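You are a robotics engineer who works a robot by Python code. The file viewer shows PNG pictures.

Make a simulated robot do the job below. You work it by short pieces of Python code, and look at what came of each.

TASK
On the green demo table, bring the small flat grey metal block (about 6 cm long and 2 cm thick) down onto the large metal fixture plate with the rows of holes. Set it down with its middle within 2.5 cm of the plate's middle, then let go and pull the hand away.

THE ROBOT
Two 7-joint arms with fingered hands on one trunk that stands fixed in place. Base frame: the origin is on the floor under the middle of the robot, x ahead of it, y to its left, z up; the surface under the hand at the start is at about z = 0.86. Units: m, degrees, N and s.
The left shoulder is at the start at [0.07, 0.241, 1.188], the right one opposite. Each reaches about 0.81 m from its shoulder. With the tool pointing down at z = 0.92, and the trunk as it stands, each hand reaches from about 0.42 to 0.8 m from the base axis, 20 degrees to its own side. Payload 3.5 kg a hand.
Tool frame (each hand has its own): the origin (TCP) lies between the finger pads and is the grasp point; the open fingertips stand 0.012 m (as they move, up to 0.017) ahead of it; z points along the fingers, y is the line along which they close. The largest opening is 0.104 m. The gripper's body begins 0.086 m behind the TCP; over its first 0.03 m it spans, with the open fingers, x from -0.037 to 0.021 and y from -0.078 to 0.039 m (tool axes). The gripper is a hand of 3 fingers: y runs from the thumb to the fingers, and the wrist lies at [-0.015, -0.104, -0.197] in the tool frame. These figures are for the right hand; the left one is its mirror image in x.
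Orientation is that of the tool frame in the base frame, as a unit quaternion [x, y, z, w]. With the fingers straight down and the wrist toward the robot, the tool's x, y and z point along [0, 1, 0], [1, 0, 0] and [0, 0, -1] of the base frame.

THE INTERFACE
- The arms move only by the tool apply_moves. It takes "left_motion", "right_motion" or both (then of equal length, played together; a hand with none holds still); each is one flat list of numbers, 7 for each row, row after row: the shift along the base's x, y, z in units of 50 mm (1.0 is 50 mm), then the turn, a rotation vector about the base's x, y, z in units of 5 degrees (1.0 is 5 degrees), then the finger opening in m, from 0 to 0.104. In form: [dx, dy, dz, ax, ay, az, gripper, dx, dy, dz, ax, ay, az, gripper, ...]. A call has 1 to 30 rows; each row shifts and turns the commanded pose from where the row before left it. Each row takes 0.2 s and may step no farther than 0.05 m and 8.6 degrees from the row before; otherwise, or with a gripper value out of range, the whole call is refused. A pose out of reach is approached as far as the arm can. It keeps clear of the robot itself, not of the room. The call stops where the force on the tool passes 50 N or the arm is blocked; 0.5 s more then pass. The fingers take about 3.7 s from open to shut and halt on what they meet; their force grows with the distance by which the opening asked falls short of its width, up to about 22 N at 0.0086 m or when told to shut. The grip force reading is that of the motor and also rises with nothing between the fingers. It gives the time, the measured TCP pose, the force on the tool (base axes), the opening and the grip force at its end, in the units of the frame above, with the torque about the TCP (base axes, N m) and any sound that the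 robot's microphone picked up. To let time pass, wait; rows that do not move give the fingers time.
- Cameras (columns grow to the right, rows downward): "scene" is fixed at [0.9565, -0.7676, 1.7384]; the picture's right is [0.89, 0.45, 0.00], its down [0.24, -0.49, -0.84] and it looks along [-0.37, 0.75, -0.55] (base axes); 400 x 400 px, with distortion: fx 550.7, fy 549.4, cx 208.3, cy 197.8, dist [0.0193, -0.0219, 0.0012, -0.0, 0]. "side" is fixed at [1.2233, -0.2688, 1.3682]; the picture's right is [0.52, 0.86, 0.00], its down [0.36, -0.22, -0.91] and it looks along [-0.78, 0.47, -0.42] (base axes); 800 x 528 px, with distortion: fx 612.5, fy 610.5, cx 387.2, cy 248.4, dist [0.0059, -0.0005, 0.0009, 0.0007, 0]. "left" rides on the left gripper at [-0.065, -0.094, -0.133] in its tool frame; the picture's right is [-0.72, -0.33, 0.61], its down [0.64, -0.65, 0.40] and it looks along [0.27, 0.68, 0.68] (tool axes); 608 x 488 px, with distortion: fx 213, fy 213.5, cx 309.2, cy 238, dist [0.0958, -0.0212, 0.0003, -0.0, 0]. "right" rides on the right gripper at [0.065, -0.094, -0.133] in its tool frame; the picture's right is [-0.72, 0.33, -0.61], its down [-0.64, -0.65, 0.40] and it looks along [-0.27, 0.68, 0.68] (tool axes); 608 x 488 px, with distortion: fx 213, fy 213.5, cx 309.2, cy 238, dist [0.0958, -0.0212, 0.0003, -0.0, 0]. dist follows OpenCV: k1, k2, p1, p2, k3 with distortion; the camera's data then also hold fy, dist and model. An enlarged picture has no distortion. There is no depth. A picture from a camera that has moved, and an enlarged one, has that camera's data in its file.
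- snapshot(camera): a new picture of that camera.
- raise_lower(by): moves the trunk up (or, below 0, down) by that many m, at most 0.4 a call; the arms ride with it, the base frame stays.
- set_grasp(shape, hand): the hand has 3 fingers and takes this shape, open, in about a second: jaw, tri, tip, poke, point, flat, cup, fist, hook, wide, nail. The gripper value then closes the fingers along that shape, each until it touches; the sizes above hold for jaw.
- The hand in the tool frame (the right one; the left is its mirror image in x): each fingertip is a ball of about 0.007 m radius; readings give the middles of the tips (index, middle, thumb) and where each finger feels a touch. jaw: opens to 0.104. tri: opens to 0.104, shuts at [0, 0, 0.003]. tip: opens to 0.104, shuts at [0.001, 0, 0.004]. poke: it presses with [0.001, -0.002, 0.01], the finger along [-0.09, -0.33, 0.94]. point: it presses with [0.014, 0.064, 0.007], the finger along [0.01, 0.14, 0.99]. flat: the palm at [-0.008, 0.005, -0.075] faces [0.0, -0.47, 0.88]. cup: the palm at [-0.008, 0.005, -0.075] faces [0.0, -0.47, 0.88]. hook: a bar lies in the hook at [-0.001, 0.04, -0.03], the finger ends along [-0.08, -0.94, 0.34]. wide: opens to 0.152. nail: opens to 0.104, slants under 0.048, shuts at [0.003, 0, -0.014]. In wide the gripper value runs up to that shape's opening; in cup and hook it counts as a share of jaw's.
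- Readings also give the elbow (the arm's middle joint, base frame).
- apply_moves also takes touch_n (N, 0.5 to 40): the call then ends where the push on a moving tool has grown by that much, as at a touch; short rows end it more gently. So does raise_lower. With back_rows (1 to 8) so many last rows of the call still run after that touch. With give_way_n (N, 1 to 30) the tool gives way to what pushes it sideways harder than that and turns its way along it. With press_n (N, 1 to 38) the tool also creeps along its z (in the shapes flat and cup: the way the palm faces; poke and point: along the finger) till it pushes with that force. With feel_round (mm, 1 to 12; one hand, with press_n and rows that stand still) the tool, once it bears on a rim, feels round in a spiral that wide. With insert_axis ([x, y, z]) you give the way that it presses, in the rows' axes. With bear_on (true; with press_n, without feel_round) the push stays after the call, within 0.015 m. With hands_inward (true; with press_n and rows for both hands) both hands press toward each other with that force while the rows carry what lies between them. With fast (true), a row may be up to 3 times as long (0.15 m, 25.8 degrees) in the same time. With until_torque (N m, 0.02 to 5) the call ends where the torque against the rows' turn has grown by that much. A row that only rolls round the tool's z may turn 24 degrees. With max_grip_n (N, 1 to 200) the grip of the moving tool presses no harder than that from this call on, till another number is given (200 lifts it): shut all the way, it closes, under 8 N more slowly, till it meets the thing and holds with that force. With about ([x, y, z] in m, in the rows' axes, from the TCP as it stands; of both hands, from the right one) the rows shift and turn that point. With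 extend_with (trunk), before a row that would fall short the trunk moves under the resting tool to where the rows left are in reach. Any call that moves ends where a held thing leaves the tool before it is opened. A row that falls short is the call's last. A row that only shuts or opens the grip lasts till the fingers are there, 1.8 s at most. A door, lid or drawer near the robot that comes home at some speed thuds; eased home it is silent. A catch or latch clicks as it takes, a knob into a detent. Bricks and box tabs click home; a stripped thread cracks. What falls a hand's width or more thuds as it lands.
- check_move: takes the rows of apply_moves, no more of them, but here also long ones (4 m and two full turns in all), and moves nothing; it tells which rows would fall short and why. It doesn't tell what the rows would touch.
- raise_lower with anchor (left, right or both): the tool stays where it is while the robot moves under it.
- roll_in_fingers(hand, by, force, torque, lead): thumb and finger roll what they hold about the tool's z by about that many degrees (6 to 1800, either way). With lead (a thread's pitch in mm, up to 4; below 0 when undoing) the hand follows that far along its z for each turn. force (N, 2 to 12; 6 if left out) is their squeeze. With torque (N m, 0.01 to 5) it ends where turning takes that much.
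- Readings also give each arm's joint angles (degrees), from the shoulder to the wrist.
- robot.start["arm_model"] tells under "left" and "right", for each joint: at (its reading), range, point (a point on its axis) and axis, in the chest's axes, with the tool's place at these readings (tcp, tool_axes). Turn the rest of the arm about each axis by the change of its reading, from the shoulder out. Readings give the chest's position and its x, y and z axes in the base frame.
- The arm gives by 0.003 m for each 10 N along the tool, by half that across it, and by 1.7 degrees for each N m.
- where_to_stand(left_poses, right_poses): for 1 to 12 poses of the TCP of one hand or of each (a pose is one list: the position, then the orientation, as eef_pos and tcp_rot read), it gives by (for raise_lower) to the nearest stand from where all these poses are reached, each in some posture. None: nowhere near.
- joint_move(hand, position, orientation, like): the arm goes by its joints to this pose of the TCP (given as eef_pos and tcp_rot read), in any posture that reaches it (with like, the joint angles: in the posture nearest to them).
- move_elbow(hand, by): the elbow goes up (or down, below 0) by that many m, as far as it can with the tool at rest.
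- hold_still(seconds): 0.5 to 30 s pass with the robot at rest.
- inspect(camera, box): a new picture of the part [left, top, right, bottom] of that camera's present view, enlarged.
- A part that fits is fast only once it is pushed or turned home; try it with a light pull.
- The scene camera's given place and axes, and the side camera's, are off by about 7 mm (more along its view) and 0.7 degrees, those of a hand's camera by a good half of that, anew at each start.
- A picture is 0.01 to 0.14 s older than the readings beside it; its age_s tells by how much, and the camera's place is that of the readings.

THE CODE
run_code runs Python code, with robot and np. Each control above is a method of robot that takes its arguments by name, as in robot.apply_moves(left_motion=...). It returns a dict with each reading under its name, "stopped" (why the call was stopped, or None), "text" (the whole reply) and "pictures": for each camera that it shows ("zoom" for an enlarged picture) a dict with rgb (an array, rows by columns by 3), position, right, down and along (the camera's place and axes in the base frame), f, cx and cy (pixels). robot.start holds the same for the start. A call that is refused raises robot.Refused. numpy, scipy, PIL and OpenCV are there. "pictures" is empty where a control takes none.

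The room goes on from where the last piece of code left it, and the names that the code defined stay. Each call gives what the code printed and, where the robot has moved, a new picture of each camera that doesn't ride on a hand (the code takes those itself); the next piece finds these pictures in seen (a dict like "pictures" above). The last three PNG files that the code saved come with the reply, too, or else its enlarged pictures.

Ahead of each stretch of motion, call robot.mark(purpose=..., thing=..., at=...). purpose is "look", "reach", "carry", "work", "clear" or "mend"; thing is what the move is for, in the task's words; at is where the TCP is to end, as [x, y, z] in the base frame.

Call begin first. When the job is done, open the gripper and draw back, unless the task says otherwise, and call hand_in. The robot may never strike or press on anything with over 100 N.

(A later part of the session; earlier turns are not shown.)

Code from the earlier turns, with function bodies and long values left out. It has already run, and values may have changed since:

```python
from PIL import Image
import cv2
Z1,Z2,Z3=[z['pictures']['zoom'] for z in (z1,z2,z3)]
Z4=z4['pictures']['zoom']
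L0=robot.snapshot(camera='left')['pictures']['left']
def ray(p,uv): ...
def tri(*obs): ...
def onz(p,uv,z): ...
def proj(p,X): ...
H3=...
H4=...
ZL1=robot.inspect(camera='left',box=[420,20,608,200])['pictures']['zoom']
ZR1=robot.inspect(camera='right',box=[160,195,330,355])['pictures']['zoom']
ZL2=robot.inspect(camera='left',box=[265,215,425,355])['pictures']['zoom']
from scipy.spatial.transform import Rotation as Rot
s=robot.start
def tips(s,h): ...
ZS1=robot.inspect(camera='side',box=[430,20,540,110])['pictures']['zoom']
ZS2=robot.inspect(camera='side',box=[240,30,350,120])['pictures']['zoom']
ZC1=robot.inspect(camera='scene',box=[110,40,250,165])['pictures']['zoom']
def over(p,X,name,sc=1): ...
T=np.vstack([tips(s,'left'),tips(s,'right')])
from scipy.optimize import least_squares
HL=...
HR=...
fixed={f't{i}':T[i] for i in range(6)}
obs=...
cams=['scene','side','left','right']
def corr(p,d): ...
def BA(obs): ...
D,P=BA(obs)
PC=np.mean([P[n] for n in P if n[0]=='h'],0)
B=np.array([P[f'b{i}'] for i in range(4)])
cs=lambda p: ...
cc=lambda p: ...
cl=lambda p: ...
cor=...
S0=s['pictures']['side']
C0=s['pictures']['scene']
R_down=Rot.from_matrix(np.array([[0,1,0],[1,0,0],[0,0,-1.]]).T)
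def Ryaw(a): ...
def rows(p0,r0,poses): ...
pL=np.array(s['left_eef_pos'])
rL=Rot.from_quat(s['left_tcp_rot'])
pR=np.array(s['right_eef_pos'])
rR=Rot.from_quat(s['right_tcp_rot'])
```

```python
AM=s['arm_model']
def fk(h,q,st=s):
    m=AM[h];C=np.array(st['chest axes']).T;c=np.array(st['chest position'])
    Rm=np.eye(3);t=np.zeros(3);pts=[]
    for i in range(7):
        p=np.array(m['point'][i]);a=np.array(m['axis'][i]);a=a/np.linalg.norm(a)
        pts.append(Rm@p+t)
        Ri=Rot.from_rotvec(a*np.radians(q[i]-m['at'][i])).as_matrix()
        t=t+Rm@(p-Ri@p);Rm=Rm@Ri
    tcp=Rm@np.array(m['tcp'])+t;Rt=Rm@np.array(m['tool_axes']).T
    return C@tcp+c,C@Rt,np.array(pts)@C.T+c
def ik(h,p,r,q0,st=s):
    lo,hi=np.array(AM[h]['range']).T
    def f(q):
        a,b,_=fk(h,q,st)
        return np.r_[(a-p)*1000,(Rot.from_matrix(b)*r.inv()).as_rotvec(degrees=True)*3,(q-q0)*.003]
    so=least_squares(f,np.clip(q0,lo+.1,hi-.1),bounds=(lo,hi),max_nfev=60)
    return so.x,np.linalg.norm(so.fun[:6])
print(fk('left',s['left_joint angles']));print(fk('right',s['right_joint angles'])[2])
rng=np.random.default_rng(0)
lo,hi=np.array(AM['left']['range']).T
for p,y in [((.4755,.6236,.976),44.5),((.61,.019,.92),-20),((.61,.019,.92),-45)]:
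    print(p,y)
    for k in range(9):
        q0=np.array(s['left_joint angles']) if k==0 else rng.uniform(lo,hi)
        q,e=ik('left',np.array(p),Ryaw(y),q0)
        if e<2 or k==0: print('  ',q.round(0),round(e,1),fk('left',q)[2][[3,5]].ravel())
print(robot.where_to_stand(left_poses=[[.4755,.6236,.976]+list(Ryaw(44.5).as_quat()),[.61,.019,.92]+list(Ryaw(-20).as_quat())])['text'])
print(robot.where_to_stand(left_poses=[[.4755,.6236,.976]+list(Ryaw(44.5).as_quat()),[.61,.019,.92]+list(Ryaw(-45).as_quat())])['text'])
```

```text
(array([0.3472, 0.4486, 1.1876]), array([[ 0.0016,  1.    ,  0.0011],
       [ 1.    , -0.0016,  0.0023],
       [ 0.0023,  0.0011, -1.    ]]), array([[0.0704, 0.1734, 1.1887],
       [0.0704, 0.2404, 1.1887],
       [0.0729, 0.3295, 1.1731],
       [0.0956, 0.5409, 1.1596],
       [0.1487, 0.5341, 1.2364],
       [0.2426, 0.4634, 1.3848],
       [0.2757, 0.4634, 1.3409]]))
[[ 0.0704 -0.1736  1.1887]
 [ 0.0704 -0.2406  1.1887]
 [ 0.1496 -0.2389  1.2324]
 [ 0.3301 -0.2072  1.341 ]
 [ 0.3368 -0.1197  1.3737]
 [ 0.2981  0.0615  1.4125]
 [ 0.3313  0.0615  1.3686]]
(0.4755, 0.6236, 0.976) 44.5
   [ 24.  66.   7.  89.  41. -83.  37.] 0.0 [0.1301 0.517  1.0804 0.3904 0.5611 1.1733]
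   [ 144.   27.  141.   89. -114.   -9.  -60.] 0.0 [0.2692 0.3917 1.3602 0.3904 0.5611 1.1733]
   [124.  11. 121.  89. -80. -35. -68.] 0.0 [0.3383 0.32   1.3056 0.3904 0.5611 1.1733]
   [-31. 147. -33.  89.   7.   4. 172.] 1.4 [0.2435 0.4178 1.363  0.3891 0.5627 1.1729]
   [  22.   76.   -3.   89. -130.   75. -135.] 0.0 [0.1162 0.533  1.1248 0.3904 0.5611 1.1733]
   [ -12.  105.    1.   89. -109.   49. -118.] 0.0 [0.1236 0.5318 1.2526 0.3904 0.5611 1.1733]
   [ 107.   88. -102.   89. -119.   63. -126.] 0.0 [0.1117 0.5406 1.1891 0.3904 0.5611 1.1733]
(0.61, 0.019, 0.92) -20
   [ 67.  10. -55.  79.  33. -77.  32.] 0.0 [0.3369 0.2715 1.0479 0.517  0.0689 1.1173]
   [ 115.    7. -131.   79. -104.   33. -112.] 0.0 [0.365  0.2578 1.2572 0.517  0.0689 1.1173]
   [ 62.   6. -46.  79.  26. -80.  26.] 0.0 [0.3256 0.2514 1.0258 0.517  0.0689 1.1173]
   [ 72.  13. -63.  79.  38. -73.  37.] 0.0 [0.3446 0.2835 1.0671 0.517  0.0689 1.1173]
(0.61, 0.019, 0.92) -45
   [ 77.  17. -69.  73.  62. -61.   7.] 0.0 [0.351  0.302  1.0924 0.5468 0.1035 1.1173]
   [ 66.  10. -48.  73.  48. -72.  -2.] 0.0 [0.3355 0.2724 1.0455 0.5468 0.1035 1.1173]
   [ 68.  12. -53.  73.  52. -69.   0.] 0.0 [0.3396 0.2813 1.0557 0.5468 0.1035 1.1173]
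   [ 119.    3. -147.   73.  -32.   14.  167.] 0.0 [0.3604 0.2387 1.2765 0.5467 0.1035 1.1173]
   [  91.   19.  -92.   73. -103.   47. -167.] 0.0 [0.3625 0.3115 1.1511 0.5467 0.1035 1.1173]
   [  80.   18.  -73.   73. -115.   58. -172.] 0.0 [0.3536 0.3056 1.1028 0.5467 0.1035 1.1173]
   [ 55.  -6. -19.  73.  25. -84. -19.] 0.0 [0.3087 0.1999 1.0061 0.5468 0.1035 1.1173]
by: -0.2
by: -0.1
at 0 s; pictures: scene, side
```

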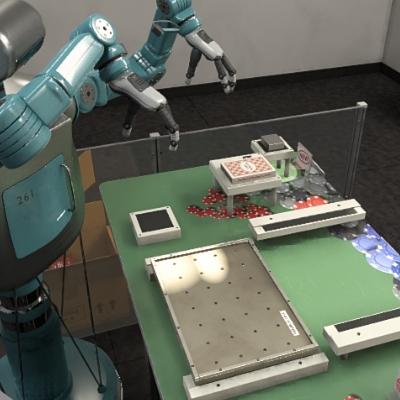

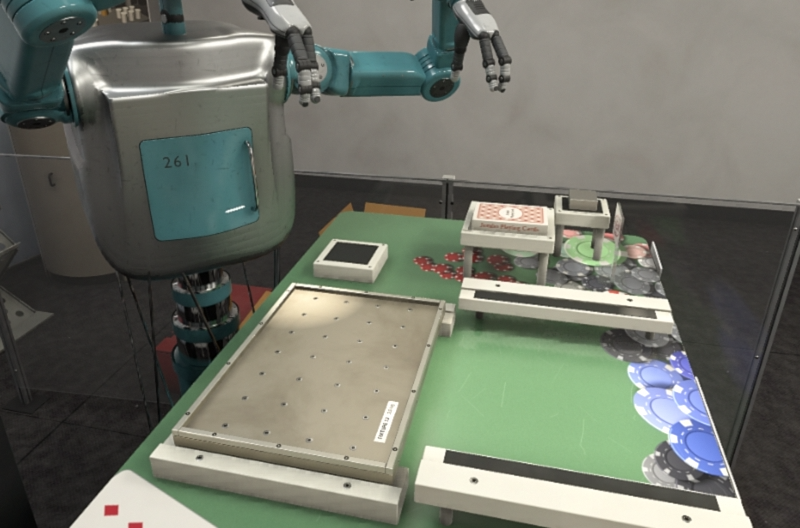

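```python
G=[.4755,.6236,.976]+list(Ryaw(44.5).as_quat())
print('grasp',robot.where_to_stand(left_poses=[G])['text'])
for y in (20,0,-20,-35,-45,-60,-75,-90):
    Q=[.61,.019,.92]+list(Ryaw(y).as_quat())
    print(y,robot.where_to_stand(left_poses=[Q])['text'],'|',robot.where_to_stand(left_poses=[Q],right_poses=[[.4,-.25,1.2]+list(rR.as_quat())])['text'])
    way=[((.5,.3,1.03),Ryaw(y/2),.05),((.61,.019,.96),Ryaw(y),.05),((.61,.019,.92),Ryaw(y),.05)]
    print('   ',robot.check_move(left_motion=rows(pL,rL,way))['text'].split('\n')[0])
    print('   ',robot.check_move(left_motion=rows(pL,rL,way),right_motion=rows(pR,rR,[((.40,-.25,1.21),rR,.104)]*3))['text'].split('\n')[0])
r=robot.check_move(left_motion=rows(pL,rL,[((.4755,.6236,1.04),Ryaw(44.5),.08)]));print(r)
```

```text
grasp by: 0.0
20 by: -0.1 | by: -0.1
    left hand would fall short: row 2, 3 (row 2: joint 1, 2 at its end (1 is at the shoulder); short by 0.146 m and 5.0 degrees; another posture of the arm reaches the last pose; with extend_with the robot looks for a place from which the rows are in reach)
    left hand would fall short: row 2, 3 (row 2: joint 1, 2 at its end (1 is at the shoulder); short by 0.147 m and 4.0 degrees; another posture of the arm reaches the last pose; with extend_with the robot looks for a place from which the rows are in reach)
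0 by: 0.0 | by: 0.0
    left hand would fall short: row 2, 3 (row 2: joint 1, 2 at its end (1 is at the shoulder); short by 0.123 m and 0.0 degrees; another posture of the arm reaches the last pose; with extend_with the robot looks for a place from which the rows are in reach)
    left hand would fall short: row 2, 3 (row 2: joint 1, 2 at its end (1 is at the shoulder); short by 0.122 m and 0.0 degrees; another posture of the arm reaches the last pose; with extend_with the robot looks for a place from which the rows are in reach)
-20 by: -0.2 | by: -0.2
    every row is in reach
    every row is in reach
-35 by: -0.2 | by: -0.2
    every row is in reach
    every row is in reach
-45 by: -0.1 | by: -0.1
    every row is in reach
    every row is in reach
-60 by: -0.2 | by: -0.2
    every row is in reach
    every row is in reach
-75 by: -0.2 | by: -0.2
    every row is in reach
    every row is in reach
-90 by: -0.2 | by: -0.2
    left hand would fall short: row 2, 3 (row 2: joint 1, 2 at its end (1 is at the shoulder); short by 0.116 m and 17.0 degrees; another posture of the arm reaches the last pose; with extend_with the robot looks for a place from which the rows are in reach)
    every row is in reach
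{'stopped': None, 'text': 'every row is in reach\nleft fingertips at the last pose, as now bent (base frame): [[0.521, 0.66, 1.037], [0.51, 0.673, 1.036], [0.433, 0.582, 1.038]]', 'every row is in reach': '', 'left fingertips at the last pose, as now bent (base frame)': [[0.521, 0.66, 1.037], [0.51, 0.673, 1.036], [0.433, 0.582, 1.038]], 'pictures': {}}
at 0 s; pictures: scene, side
```

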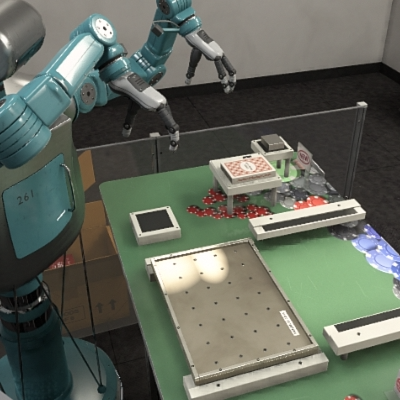

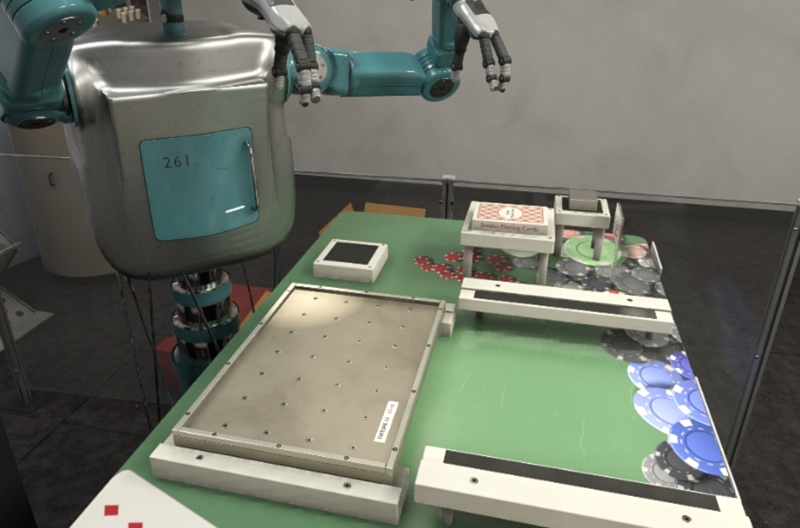

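```python
for zc in (1.02,1.04):
  for via in [(.50,.35),(.54,.33),(.60,.35)]:
    for yv,ye in [(20,-20),(0,-45),(-20,-45),(-30,-60)]:
        way=[((.4755,.6236,1.04),Ryaw(44.5),.08),((.4755,.6236,.976),Ryaw(44.5),.08),((.4755,.6236,zc),Ryaw(44.5),.05),((*via,zc),Ryaw(yv),.05),((.61,.019,.96),Ryaw(ye),.05),((.61,.019,.92),Ryaw(ye),.05),((.60,.05,1.03),Ryaw(ye),.08)]
        t=robot.check_move(left_motion=rows(pL,rL,way),right_motion=rows(pR,rR,[((.40,-.15,1.21),rR,.104)]*7))['text'].split('\n')[0]
        print(zc,via,yv,ye,t[:130])
```

```text
1.02 (0.5, 0.35) 20 -20 left hand would fall short: row 5, 6, 7 (row 5: joint 1, 2 at its end (1 is at the shoulder); short by 0.115 m and 13.0 degrees; a
1.02 (0.5, 0.35) 0 -45 left hand would fall short: row 5, 6, 7 (row 5: joint 1, 2 at its end (1 is at the shoulder); short by 0.094 m and 12.0 degrees; a
1.02 (0.5, 0.35) -20 -45 left hand would fall short: row 5, 6, 7 (row 5: joint 1, 2 at its end (1 is at the shoulder); short by 0.091 m and 6.0 degrees; an
1.02 (0.5, 0.35) -30 -60 left hand would fall short: row 5, 6, 7 (row 5: joint 1, 2 at its end (1 is at the shoulder); short by 0.094 m and 8.0 degrees; an
1.02 (0.54, 0.33) 20 -20 left hand would fall short: row 5, 6, 7 (row 5: joint 1, 2 at its end (1 is at the shoulder); short by 0.12 m and 14.0 degrees; an
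1.02 (0.54, 0.33) 0 -45 left hand would fall short: row 5, 6, 7 (row 5: joint 1, 2 at its end (1 is at the shoulder); short by 0.098 m and 14.0 degrees; a
1.02 (0.54, 0.33) -20 -45 left hand would fall short: row 5, 6, 7 (row 5: joint 1, 2 at its end (1 is at the shoulder); short by 0.094 m and 8.0 degrees; an
1.02 (0.54, 0.33) -30 -60 left hand would fall short: row 5, 6, 7 (row 5: joint 1, 2 at its end (1 is at the shoulder); short by 0.098 m and 9.0 degrees; an
1.02 (0.6, 0.35) 20 -20 left hand would fall short: row 5, 6, 7 (row 5: joint 1, 2 at its end (1 is at the shoulder); short by 0.134 m and 15.0 degrees; a
1.02 (0.6, 0.35) 0 -45 left hand would fall short: row 5, 6, 7 (row 5: joint 1, 2 at its end (1 is at the shoulder); short by 0.112 m and 15.0 degrees; a
1.02 (0.6, 0.35) -20 -45 left hand would fall short: row 5, 6, 7 (row 5: joint 1, 2 at its end (1 is at the shoulder); short by 0.109 m and 8.0 degrees; an
1.02 (0.6, 0.35) -30 -60 left hand would fall short: row 5, 6, 7 (row 5: joint 1, 2 at its end (1 is at the shoulder); short by 0.115 m and 11.0 degrees; a
1.04 (0.5, 0.35) 20 -20 left hand would fall short: row 5, 6, 7 (row 5: joint 1, 2 at its end (1 is at the shoulder); short by 0.112 m and 12.0 degrees; a
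1.04 (0.5, 0.35) 0 -45 left hand would fall short: row 5, 6, 7 (row 5: joint 1, 2 at its end (1 is at the shoulder); short by 0.091 m and 12.0 degrees; a
1.04 (0.5, 0.35) -20 -45 left hand would fall short: row 5, 6, 7 (row 5: joint 1, 2 at its end (1 is at the shoulder); short by 0.089 m and 6.0 degrees; an
1.04 (0.5, 0.35) -30 -60 left hand would fall short: row 5, 6, 7 (row 5: joint 1, 2 at its end (1 is at the shoulder); short by 0.093 m and 8.0 degrees; an
1.04 (0.54, 0.33) 20 -20 left hand would fall short: row 5, 6, 7 (row 5: joint 1, 2 at its end (1 is at the shoulder); short by 0.117 m and 14.0 degrees; a
1.04 (0.54, 0.33) 0 -45 left hand would fall short: row 5, 6, 7 (row 5: joint 1, 2 at its end (1 is at the shoulder); short by 0.095 m and 12.0 degrees; a
1.04 (0.54, 0.33) -20 -45 left hand would fall short: row 5, 6, 7 (row 5: joint 1, 2 at its end (1 is at the shoulder); short by 0.094 m and 7.0 degrees; an
1.04 (0.54, 0.33) -30 -60 left hand would fall short: row 5, 6, 7 (row 5: joint 1, 2 at its end (1 is at the shoulder); short by 0.098 m and 9.0 degrees; an
1.04 (0.6, 0.35) 20 -20 left hand would fall short: row 5, 6, 7 (row 5: joint 1, 2 at its end (1 is at the shoulder); short by 0.132 m and 15.0 degrees; a
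1.04 (0.6, 0.35) 0 -45 left hand would fall short: row 5, 6, 7 (row 5: joint 1, 2 at its end (1 is at the shoulder); short by 0.108 m and 14.0 degrees; a
1.04 (0.6, 0.35) -20 -45 left hand would fall short: row 5, 6, 7 (row 5: joint 1, 2 at its end (1 is at the shoulder); short by 0.107 m and 8.0 degrees; an
1.04 (0.6, 0.35) -30 -60 left hand would fall short: row 5, 6, 7 (row 5: joint 1, 2 at its end (1 is at the shoulder); short by 0.115 m and 10.0 degrees; a
at 0 s; pictures: scene, side
```

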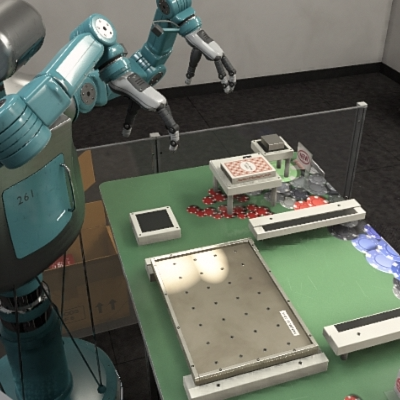

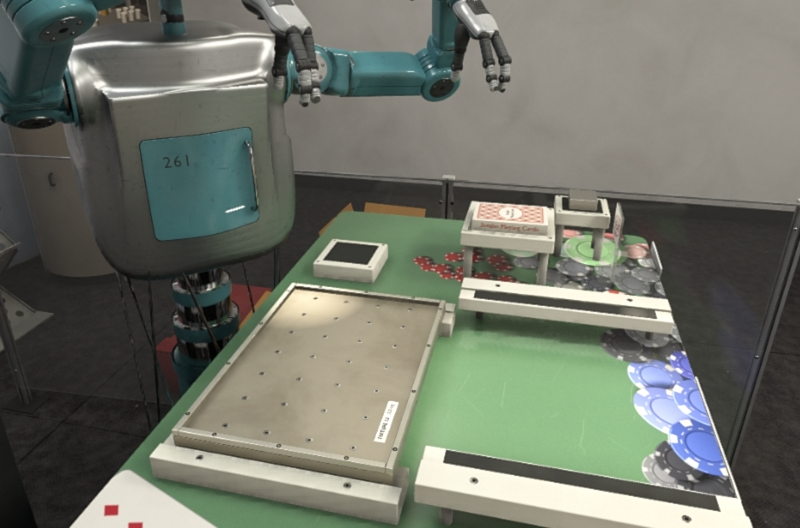

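```python
def jac(q):
    a,b,_=fk('left',q);J=np.zeros((6,7))
    for i in range(7):
        dq=np.array(q,float);dq[i]+=.01
        a2,b2,_=fk('left',dq);J[:3,i]=(a2-a)/np.radians(.01);J[3:,i]=(Rot.from_matrix(b2)*Rot.from_matrix(b).inv()).as_rotvec()/np.radians(.01)
    return J
def track(q,way,k=0):
    q=np.array(q,float);out=[]
    for p,r,_ in way:
        a,b,_=fk('left',q);r0=Rot.from_matrix(b);n=max(3,int(np.linalg.norm(p-a)/.01))
        for t in np.arange(1,n+1)/n:
            pt=a+(np.array(p)-a)*t;rt=Rot.from_rotvec((r*r0.inv()).as_rotvec()*t)*r0
            c,d,_=fk('left',q);e=np.r_[pt-c,(rt*Rot.from_matrix(d).inv()).as_rotvec()]
            J=jac(q);Ji=np.linalg.pinv(J)
            q=np.clip(q+np.degrees(Ji@e)+k*(np.eye(7)-Ji@J)@((lo+hi)/2-q),lo,hi)
        out.append(q.round(0))
    return np.array(out)
way=[((.4755,.6236,1.04),Ryaw(44.5),.08),((.4755,.6236,.976),Ryaw(44.5),.08),((.4755,.6236,1.03),Ryaw(44.5),.05),((.54,.33,1.03),Ryaw(0),.05),((.61,.019,.96),Ryaw(-45),.05),((.61,.019,.92),Ryaw(-45),.05)]
for k in (0,.03): print(track(s['left_joint angles'],way,k))
q0=np.array(s['left_joint angles'])
for q2 in (70,60,50,40,30):
    def f(q):
        a,b,_=fk('left',q)
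        return np.r_[(a-way[0][0])*1000,(Rot.from_matrix(b)*way[0][1].inv()).as_rotvec(degrees=True)*3,q[1]-q2]
    q=least_squares(f,[35,q2,7,89,41,-90,37]).x
    print(q.round(0),fk('left',q)[2][3]); print('   ',track(q,way[1:],0)[-1],track(q,way[1:],.03)[-1])
    print('   ',np.array([fk('left',q0+(q-q0)*t)[0] for t in (.25,.5,.75,.9)]).round(3).tolist())
```

```text
[[ -5. 101.  10.  89.  72. -62.  53.]
 [-14. 100.   9.  89.  68. -54.  59.]
 [ -5. 101.   9.  89.  71. -61.  54.]
 [-30. 126.  29. 110.  81. -41.  55.]
 [-66. 147.  65.  80.  94. -35.  18.]
 [-66. 147.  62.  81.  90. -30.  21.]]
[[ 36.  71.   1.  89.  46. -89.  36.]
 [ 23.  67.   7.  89.  42. -82.  38.]
 [ 33.  69.   4.  89.  44. -89.  36.]
 [ 54.  48. -21. 110.  49. -96.  29.]
 [ 68.   8. -43.  75.  47. -78.  -2.]
 [ 64.   8. -44.  73.  45. -74.  -4.]]
[ 36.  70.   2.  89.  45. -90.  36.] [0.1432 0.5242 1.1115]
    [ 65.   9. -46.  73.  47. -73.  -3.] [ 64.   8. -44.  73.  45. -74.  -4.]
    [[0.393, 0.49, 1.165], [0.43, 0.535, 1.13], [0.458, 0.58, 1.086], [0.47, 0.607, 1.058]]
[ 38.  60.  11.  89.  34. -97.  28.] [0.1684 0.5043 1.0767]
    [ 62.   6. -39.  73.  42. -76.  -6.] [ 63.   8. -42.  73.  44. -75.  -5.]
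    [[0.39, 0.5, 1.167], [0.426, 0.55, 1.131], [0.454, 0.592, 1.086], [0.467, 0.612, 1.058]]
[  43.   50.   18.   89.   22. -102.   18.] [0.1994 0.4773 1.0508]
    [ 59.   1. -31.  73.  35. -80. -11.] [ 63.   7. -40.  73.  42. -76.  -6.]
    [[0.389, 0.511, 1.169], [0.422, 0.566, 1.133], [0.45, 0.605, 1.086], [0.466, 0.618, 1.058]]
[  49.   40.   26.   89.    8. -105.    6.] [0.2349 0.4441 1.0362]
    [ 55.  -6. -20.  73.  25. -84. -19.] [ 61.   5. -37.  73.  40. -77.  -7.]
    [[0.389, 0.524, 1.174], [0.42, 0.586, 1.137], [0.447, 0.62, 1.087], [0.464, 0.626, 1.057]]
[  56.   30.   35.   89.   -7. -105.   -7.] [0.2736 0.4055 1.0362]
    [ 53. -15.  -7.  73.  13. -88. -28.] [ 60.   3. -34.  73.  37. -79.  -9.]
    [[0.389, 0.539, 1.183], [0.417, 0.609, 1.145], [0.444, 0.639, 1.088], [0.463, 0.634, 1.056]]
at 0 s; pictures: none, as the robot has not moved
```

```python
robot.mark(purpose='reach',thing='small flat grey metal block',at=[.4755,.6236,1.035])
r=robot.joint_move(hand='left',position=[.4755,.6236,1.035],orientation=[float(v) for v in Ryaw(44.3).as_quat()],like=[37,63,8,89,37,-94,31])
print(r['text'])
L1=robot.snapshot(camera='left')['pictures']['left']
B8=np.vstack([B,B-[0,0,.02]])
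uv=proj(cl(L1),B8);c=uv.mean(0)
ZL3=robot.inspect(camera='left',box=[int(c[0]-75),int(c[1]-75),int(c[0]+75),int(c[1]+75)])['pictures']['zoom']
Image.fromarray(L1['rgb']).resize((1216,976),Image.LANCZOS).save('a.png')
print(over(cl(ZL3),B8,'b.png',2))
```

```text
clock: 1.8
left_eef_pos: [0.4764, 0.6235, 1.0348]
left_tcp_rot: [0.388, 0.922, -0.002, -0.001]
left_ft_force: [-1.5, -0.6, -0.2]
left_wrist_torque: [0.0, -0.01, -0.04]
left_width: 0.1037
left_grasp_force: 0.0
left_shape: jaw
left_fingertips: [[-0.0056, 0.0583, 0.0025], [0.0107, 0.059, 0.0037], [0.0003, -0.0593, 0.0021]]
left_joint angles: [36.6, 62.8, 8.6, 88.4, 37.6, -94.4, 30.1]
left_elbow: [0.1606, 0.5106, 1.0866]
right_eef_pos: [0.4034, 0.0767, 1.214]
right_tcp_rot: [0.707, 0.708, 0.0, -0.001]
right_ft_force: [0.6, -0.2, -1.0]
right_wrist_torque: [0.01, -0.02, 0.01]
right_width: 0.1035
right_grasp_force: 0.2
right_shape: jaw
right_fingertips: [[0.0059, 0.0579, 0.0025], [-0.0112, 0.0589, 0.0041], [0.0001, -0.0596, 0.002]]
right_joint angles: [126.9, -1.1, -73.8, 93.5, -97.4, 106.7, -87.6]
right_elbow: [0.3286, -0.2068, 1.3392]
trunk travel left (down, up): [-0.285, 0.469]
chest position: [0.0506, -0.0001, 1.1913]
chest axes: [[0.9902, -0.0001, -0.1398], [0.0001, 1.0, 0.0], [0.1398, 0.0, 0.9902]]
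[[247.1459 369.1829]
 [183.3106 224.3113]
 [325.2294 115.5257]
 [414.5092 254.0596]
 [281.6487 375.3681]
 [216.5911 237.5155]
 [352.713  136.0513]
 [440.3701 268.5127]]
at 2 s; pictures: scene, side, a.png, b.png
```

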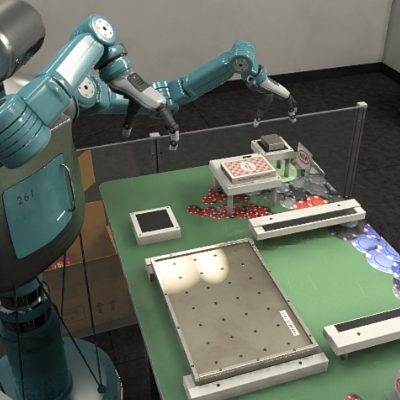

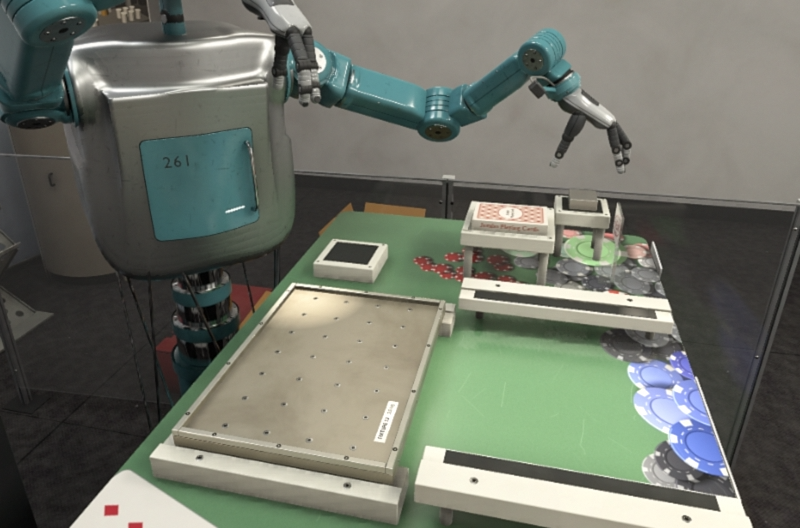

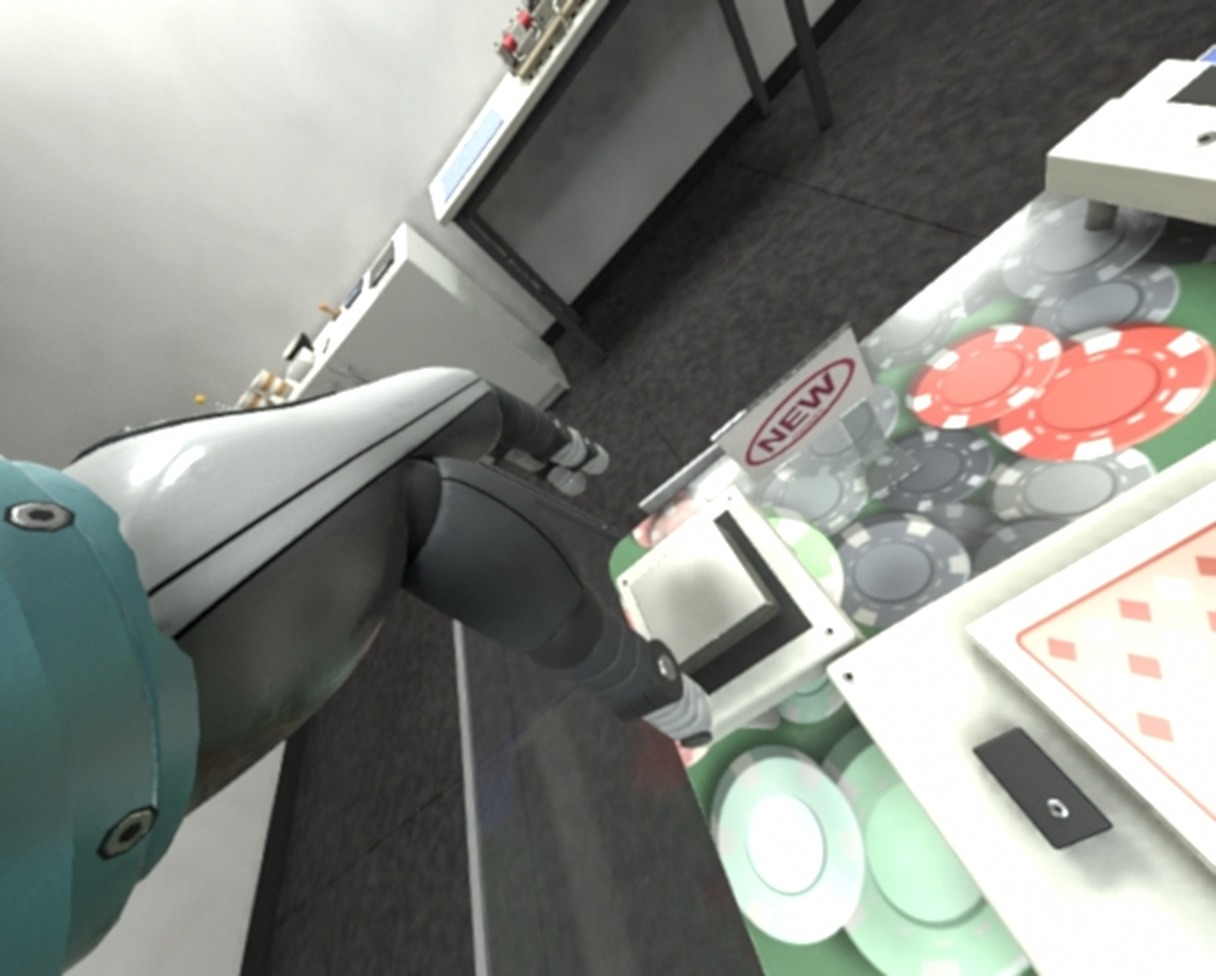

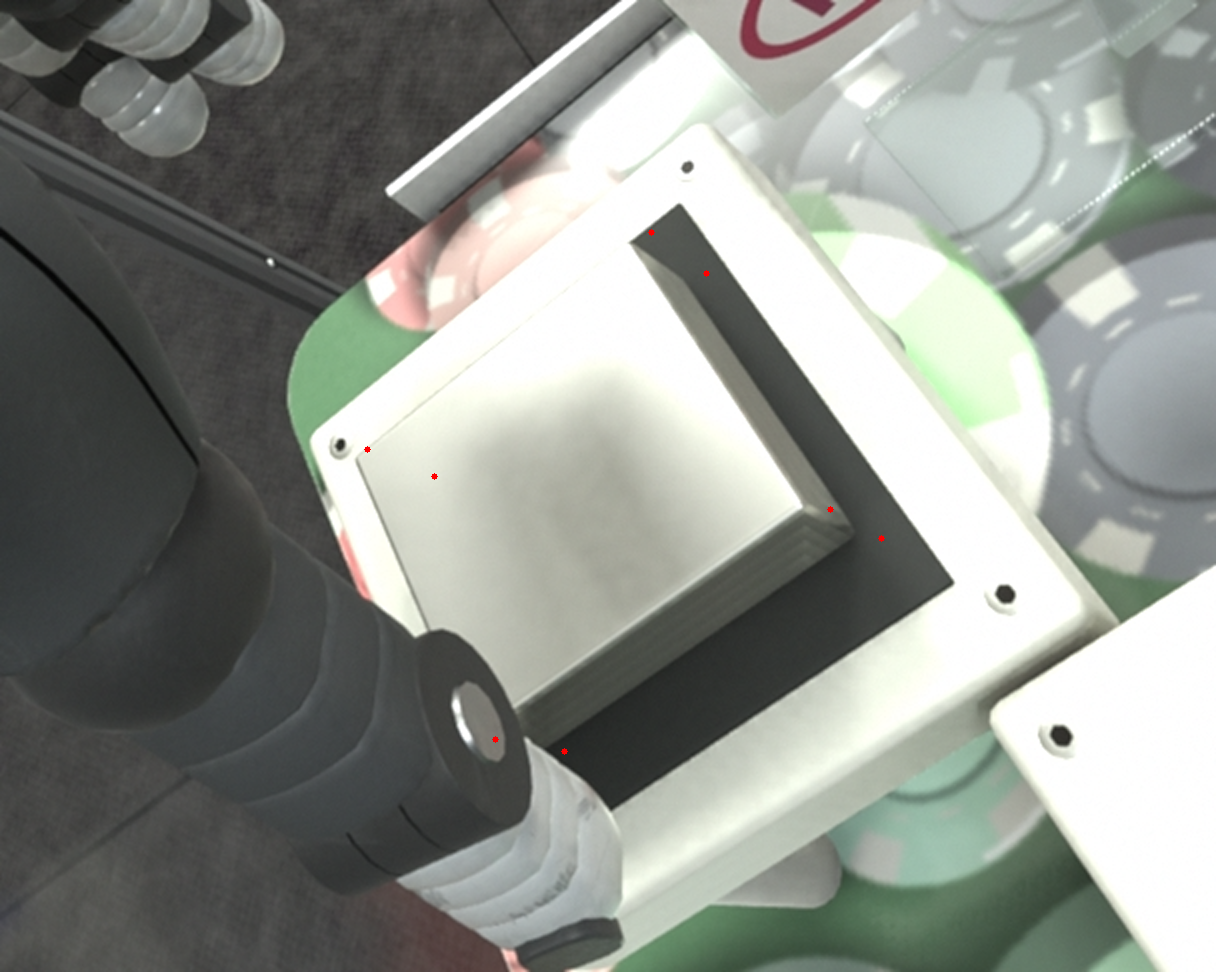

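```python
h=lambda u:(np.array(u)+.5)/2-.5
obs2=obs+[(n,'left',ZL3,h(u),1.5) for n,u in [('b1',(355,457)),('b2',(631,241)),('b3',(805,506)),('b3l',(853,534)),('s2',(687,167)),('s3',(1004,596)),('cs',(1060,738))]]
obs2+=[('s1','left',ZL3,h((340,445)),1.5),('s1','side',Z1,(456,172),1.5)]
D,P=BA(obs2)
for c in cams: print(c,D[c][:3],np.degrees(D[c][3:]))
for n in P:
    if n[0]!='h': print(n,P[n])
PC=np.mean([P[n] for n in P if n[0]=='h'],0);print('plate',PC)
B=np.array([P[f'b{i}'] for i in range(4)]);BC=B.mean(0);print('block',BC)
for i in range(4):
    e=B[(i+1)%4]-B[i];print(np.linalg.norm(e),np.degrees(np.arctan2(e[1],e[0])))
pL=np.array(r['left_eef_pos']);rL=Rot.from_quat(r['left_tcp_rot'])
for yv,ye in [(20,0),(15,-20),(0,-45),(-10,-60),(-20,-75)]:
    way=[((*BC[:2],.976),Ryaw(44.5),.08),((*BC[:2],1.03),Ryaw(44.5),.05),((.54,.33,1.03),Ryaw(yv),.05),((.61,.019,.96),Ryaw(ye),.05),((.61,.019,.92),Ryaw(ye),.05),((.60,.05,1.03),Ryaw(ye),.08)]
    print(ye,robot.check_move(left_motion=rows(pL,rL,way))['text'].split('\n')[0])
    print(ye,robot.check_move(left_motion=rows(pL,rL,way),right_motion=rows(pR,rR,[((.40,-.15,1.21),rR,.104)]*6))['text'].split('\n')[0])
```

```text
rms 0.30589219680238416 max 1.238379360470813
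scene [0.0053 0.0041 0.0001] [-0.2896 -0.175  -0.2528]
side [ 0.0003 -0.0041  0.0018] [-0.0471  0.2368  0.1224]
left [ 0.0032 -0.0006 -0.0035] [-0.1601 -0.0506 -0.184 ]
right [0.0016 0.0037 0.0025] [-0.2427 -0.1309 -0.2271]
b0 [0.4352 0.6284 0.9774]
b1 [0.4704 0.6642 0.9772]
b2 [0.5117 0.6208 0.978 ]
b2l [0.5121 0.6218 0.9588]
b3 [0.4767 0.5866 0.9777]
b3l [0.4768 0.5873 0.9585]
cs [0.4577 0.5584 0.957 ]
s0 [0.4119 0.6275 0.9555]
s1 [0.4734 0.6839 0.9574]
s2 [0.5318 0.6252 0.9572]
s3 [0.4732 0.5669 0.9568]
sg0 [0.5542 0.6244 0.9887]
sg1 [0.6108 0.5687 0.9865]
plate [0.6096 0.0191 0.9027]
block [0.4735 0.625  0.9776]
0.050193590442117714 45.469774838349075
0.0598845215648568 -46.39407181541553
0.04890517251747955 -135.5991330699334
0.058939389847002165 134.8377820989009
0 left hand would fall short: row 6 (row 6: the arm would meet the other arm; short by 0.05 m and 0.0 degrees; the last pose is in reach with the trunk moved by 0.05 m; with extend_with the robot looks for a place from which the rows are in reach)
0 every row is in reach
-20 left hand would fall short: row 6 (row 6: the arm would meet the other arm; short by 0.03 m and 0.0 degrees; another posture of the arm reaches the last pose; with extend_with the robot looks for a place from which the rows are in reach)
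-20 every row is in reach
-45 every row is in reach
-45 every row is in reach
-60 every row is in reach
-60 every row is in reach
-75 every row is in reach
-75 every row is in reach
at 2 s; pictures: scene, side
```

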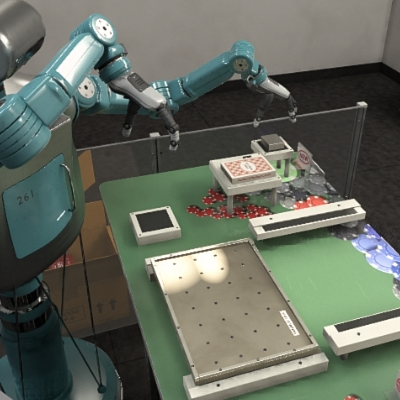

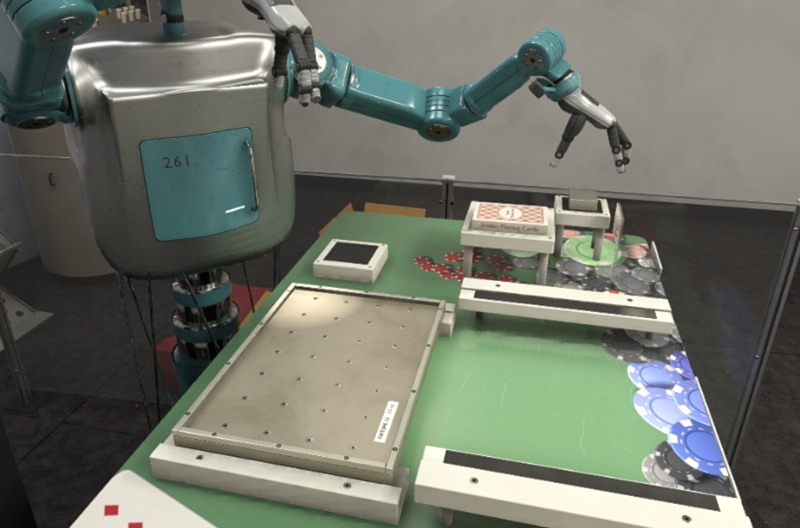

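```python
sm=lambda t:t*t*(3-2*t)
p0=np.array([.476,.6236,1.035]);pg=np.array([.4742,.6243,.9755])
n=7
way=[]
for k in range(1,n+1):
    t=k/n;p=p0+(pg-p0)*sm(t);p[:2]=(p0+(pg-p0)*sm(min(1,t*1.6)))[:2]
    way.append((p,Ryaw(44.3),max(.070,.104-.006*k)))
robot.mark(purpose='reach',thing='small flat grey metal block',at=pg.tolist())
r=robot.apply_moves(left_motion=rows(p0,Ryaw(44.3),way))
def show(r): print('\n'.join(l for l in r['text'].split('\n') if not l.startswith(('right','chest axes','trunk'))),'\nstopped',r['stopped'])
show(r);print(tips(r,'left'))
a=robot.inspect(camera='side',box=[530,150,650,250]);b=robot.inspect(camera='left',box=[235,170,395,330])
```

```text
clock: 3.6
left_eef_pos: [0.4738, 0.6242, 0.9753]
left_tcp_rot: [0.388, 0.922, -0.001, 0.0]
left_ft_force: [1.0, 0.1, 0.0]
left_wrist_torque: [0.02, 0.02, 0.02]
left_width: 0.0689
left_grasp_force: 0.1
left_shape: jaw
left_fingertips: [[-0.0066, 0.0404, 0.0044], [0.0107, 0.0425, 0.0041], [-0.0004, -0.0408, 0.0032]]
left_joint angles: [25.8, 59.0, 13.3, 89.5, 34.9, -87.5, 31.3]
left_elbow: [0.1413, 0.5027, 1.0533]
left joints allow a turn about the tool's z of: [90.0, -60.0]
chest position: [0.0506, -0.0001, 1.1913] 
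stopped None
[[0.5073 0.6477 0.9708]
 [0.4967 0.6616 0.9711]
 [0.4449 0.5954 0.9722]]
at 4 s; pictures: scene, side, 102_zoom.png, 103_zoom.png
```

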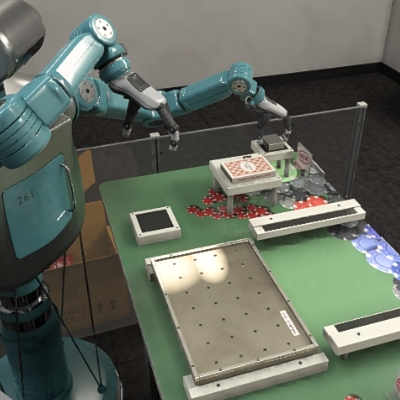

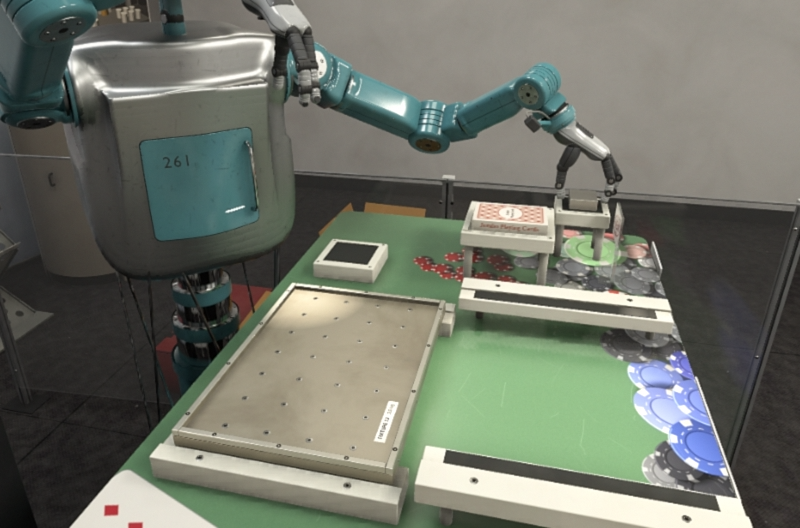

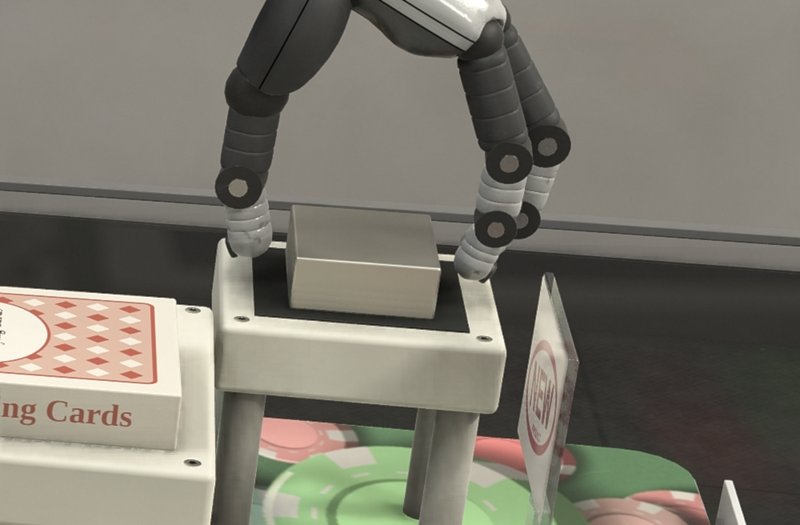

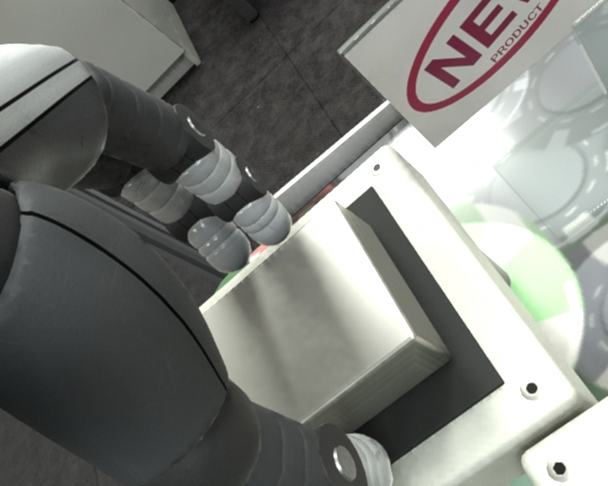

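```python
pg2=pg+[0,0,-.003]
robot.mark(purpose='reach',thing='small flat grey metal block',at=pg2.tolist())
r=robot.apply_moves(left_motion=[0,0,-.003/.05,0,0,0,.062, 0,0,0,0,0,0,0.0])
show(r);print(tips(r,'left'));rg=r
ZG=robot.inspect(camera='side',box=[530,150,650,250])['pictures']['zoom'];ZLG=robot.inspect(camera='left',box=[235,170,395,330])['pictures']['zoom']
```

```text
clock: 5.4
left_eef_pos: [0.4734, 0.6236, 0.9728]
left_tcp_rot: [0.388, 0.922, -0.001, -0.001]
left_ft_force: [-0.5, -0.8, -0.1]
left_wrist_torque: [0.01, -0.03, 0.0]
left_width: 0.0431
left_grasp_force: 22.3
left_shape: jaw
left_fingertips: [[-0.0064, 0.0292, 0.0035], [0.0107, 0.0293, 0.0041], [-0.0003, -0.0301, 0.0023]]
left_touch: [[-0.0054, 0.0255, 0.0042], [0.0109, 0.0254, 0.0033], [-0.0006, -0.0247, 0.003]]
left_joint angles: [25.3, 58.8, 13.4, 89.5, 34.7, -87.1, 31.3]
left_elbow: [0.1426, 0.5035, 1.0501]
left joints allow a turn about the tool's z of: [90.0, -60.0]
chest position: [0.0508, -0.0, 1.1913] 
stopped None
[[0.4987 0.6394 0.9692]
 [0.4869 0.6517 0.9686]
 [0.4521 0.6023 0.9706]]
at 5 s; pictures: scene, side, 106_zoom.png, 107_zoom.png
```

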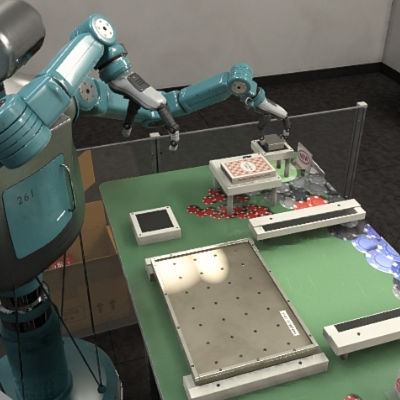

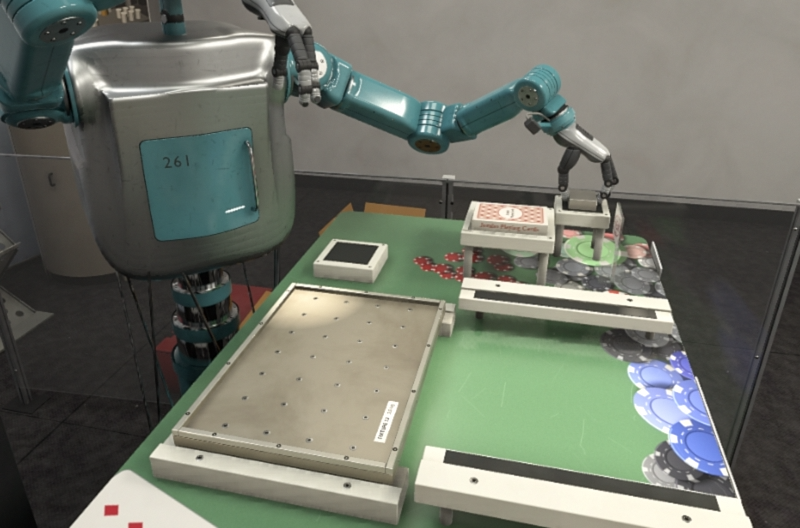

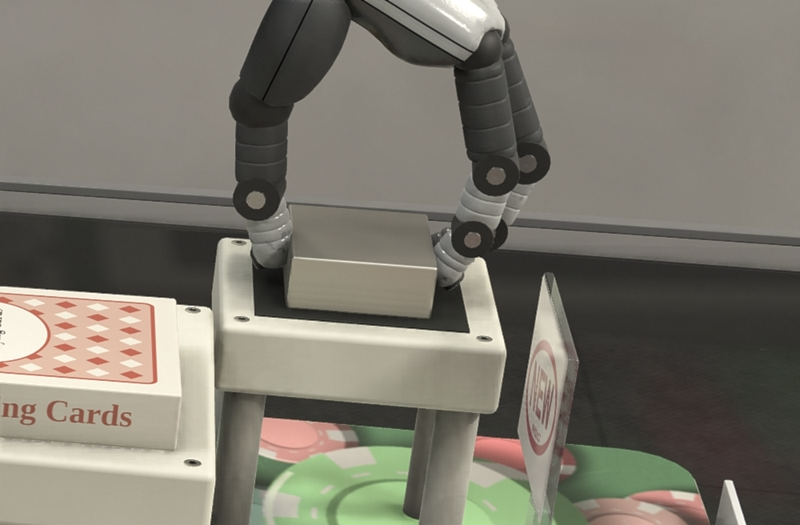

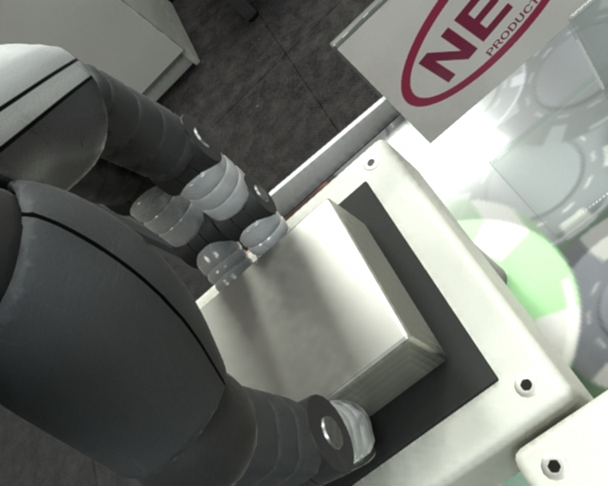

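```python
from scipy.interpolate import PchipInterpolator
YE=-55
pl=pg2+[0,0,.045]
pe=np.array([PC[0],PC[1],.932])
def carry(pl,pe,n=24):
    zf=PchipInterpolator([0,.1,.35,.65,.9,1],[pl[2],1.035,1.03,.988,.955,pe[2]])
    out=[]
    for k in range(1,n+1):
        u=sm(k/n);p=pl+(pe-pl)*u;p[2]=zf(u);p[0]+=.035*np.sin(np.pi*u**1.4)
        out.append((p,Ryaw(44.3+(YE-44.3)*u),0.0))
    return out
lift=[(pg2+(pl-pg2)*sm(k/5),Ryaw(44.3),0.0) for k in range(1,6)]
cw=carry(pl,pe)
t=robot.check_move(left_motion=rows(pg2,Ryaw(44.3),lift+cw+[(pe-[0,0,.02],Ryaw(YE),0)]))['text'];print(t)
qs=track(r['left_joint angles'],lift+cw);TR=tips(r,'right')
for q,w in list(zip(qs,lift+cw))[4::2]:
    pts=fk('left',q)[2];seg=np.vstack([np.linspace(pts[3],pts[5],20),np.linspace(pts[5],w[0],15)])
    print(w[0],q,'elbow',pts[3],'gap',np.linalg.norm(seg[:,None]-TR,axis=2).min().round(3))
robot.mark(purpose='carry',thing='small flat grey metal block',at=pl.tolist())
r=robot.apply_moves(left_motion=rows(pg2,Ryaw(44.3),lift));show(r)
a=robot.inspect(camera='side',box=[530,130,650,230]);ZLH=robot.inspect(camera='left',box=[235,170,395,330])['pictures']['zoom']
```

```text
every row is in reach
left fingertips at the last pose, as now bent (base frame): [[0.621, -0.008, 0.908], [0.635, 0.002, 0.908], [0.592, 0.044, 0.909]]
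[0.4742 0.6243 1.0175] [ 32.  62.  11.  89.  37. -92.  30.] elbow [0.1517 0.5093 1.0752] gap 0.47
[0.4773 0.6124 1.0222] [ 33.  62.  10.  91.  38. -93.  30.] elbow [0.1539 0.5091 1.0763] gap 0.464
[0.4871 0.5795 1.0332] [ 36.  61.   8.  95.  40. -95.  29.] elbow [0.1624 0.5062 1.076 ] gap 0.446
[0.5035 0.5297 1.0347] [ 39.  58.   3.  99.  42. -97.  28.] elbow [0.1766 0.497  1.0676] gap 0.413
[0.5253 0.4674 1.0328] [ 45.  54.  -3. 102.  43. -98.  25.] elbow [0.2006 0.4836 1.0634] gap 0.371
[0.5502 0.3966 1.0286] [ 51.  47. -11. 103.  44. -97.  22.] elbow [0.2339 0.4573 1.0545] gap 0.313
[0.5744 0.3217 1.0128] [ 54.  40. -18. 100.  44. -95.  16.] elbow [0.2596 0.4275 1.0438] gap 0.265
[0.5936 0.2467 0.9918] [ 57.  32. -24.  96.  44. -90.  10.] elbow [0.2852 0.3904 1.0365] gap 0.215
[0.6054 0.176  0.9768] [ 60.  25. -30.  90.  45. -87.   3.] elbow [0.3058 0.3549 1.0362] gap 0.173
[0.6101 0.1137 0.9638] [ 62.  18. -34.  83.  47. -84.  -4.] elbow [0.3204 0.3184 1.0363] gap 0.145
[0.6106 0.0639 0.95  ] [ 64.  12. -37.  77.  49. -80. -11.] elbow [0.3307 0.2863 1.0406] gap 0.127
[0.61   0.031  0.9371] [ 65.   8. -39.  71.  50. -78. -16.] elbow [0.3351 0.2645 1.0432] gap 0.127
[0.6096 0.0191 0.932 ] [ 65.   6. -39.  69.  50. -77. -18.] elbow [0.3356 0.254  1.0429] gap 0.127
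clock: 6.7
left_eef_pos: [0.4741, 0.6233, 1.0172]
left_tcp_rot: [0.388, 0.922, -0.001, -0.001]
left_ft_force: [-0.1, 0.0, -0.9]
left_wrist_torque: [0.01, -0.01, 0.0]
left_width: 0.0418
left_grasp_force: 22.3
left_shape: jaw
left_fingertips: [[-0.0064, 0.0292, 0.0035], [0.0107, 0.0293, 0.0041], [-0.0003, -0.0301, 0.0023]]
left_touch: [[-0.0055, 0.0251, 0.0037], [0.0111, 0.0239, 0.0038], [-0.0005, -0.0266, 0.0033]]
left_joint angles: [32.3, 61.7, 11.0, 89.2, 36.8, -92.3, 30.5]
left_elbow: [0.1517, 0.511, 1.0722]
left joints allow a turn about the tool's z of: [90.0, -50.0]
chest position: [0.0508, -0.0, 1.1913] 
stopped None
at 7 s; pictures: scene, side, 111_zoom.png, 112_zoom.png
```

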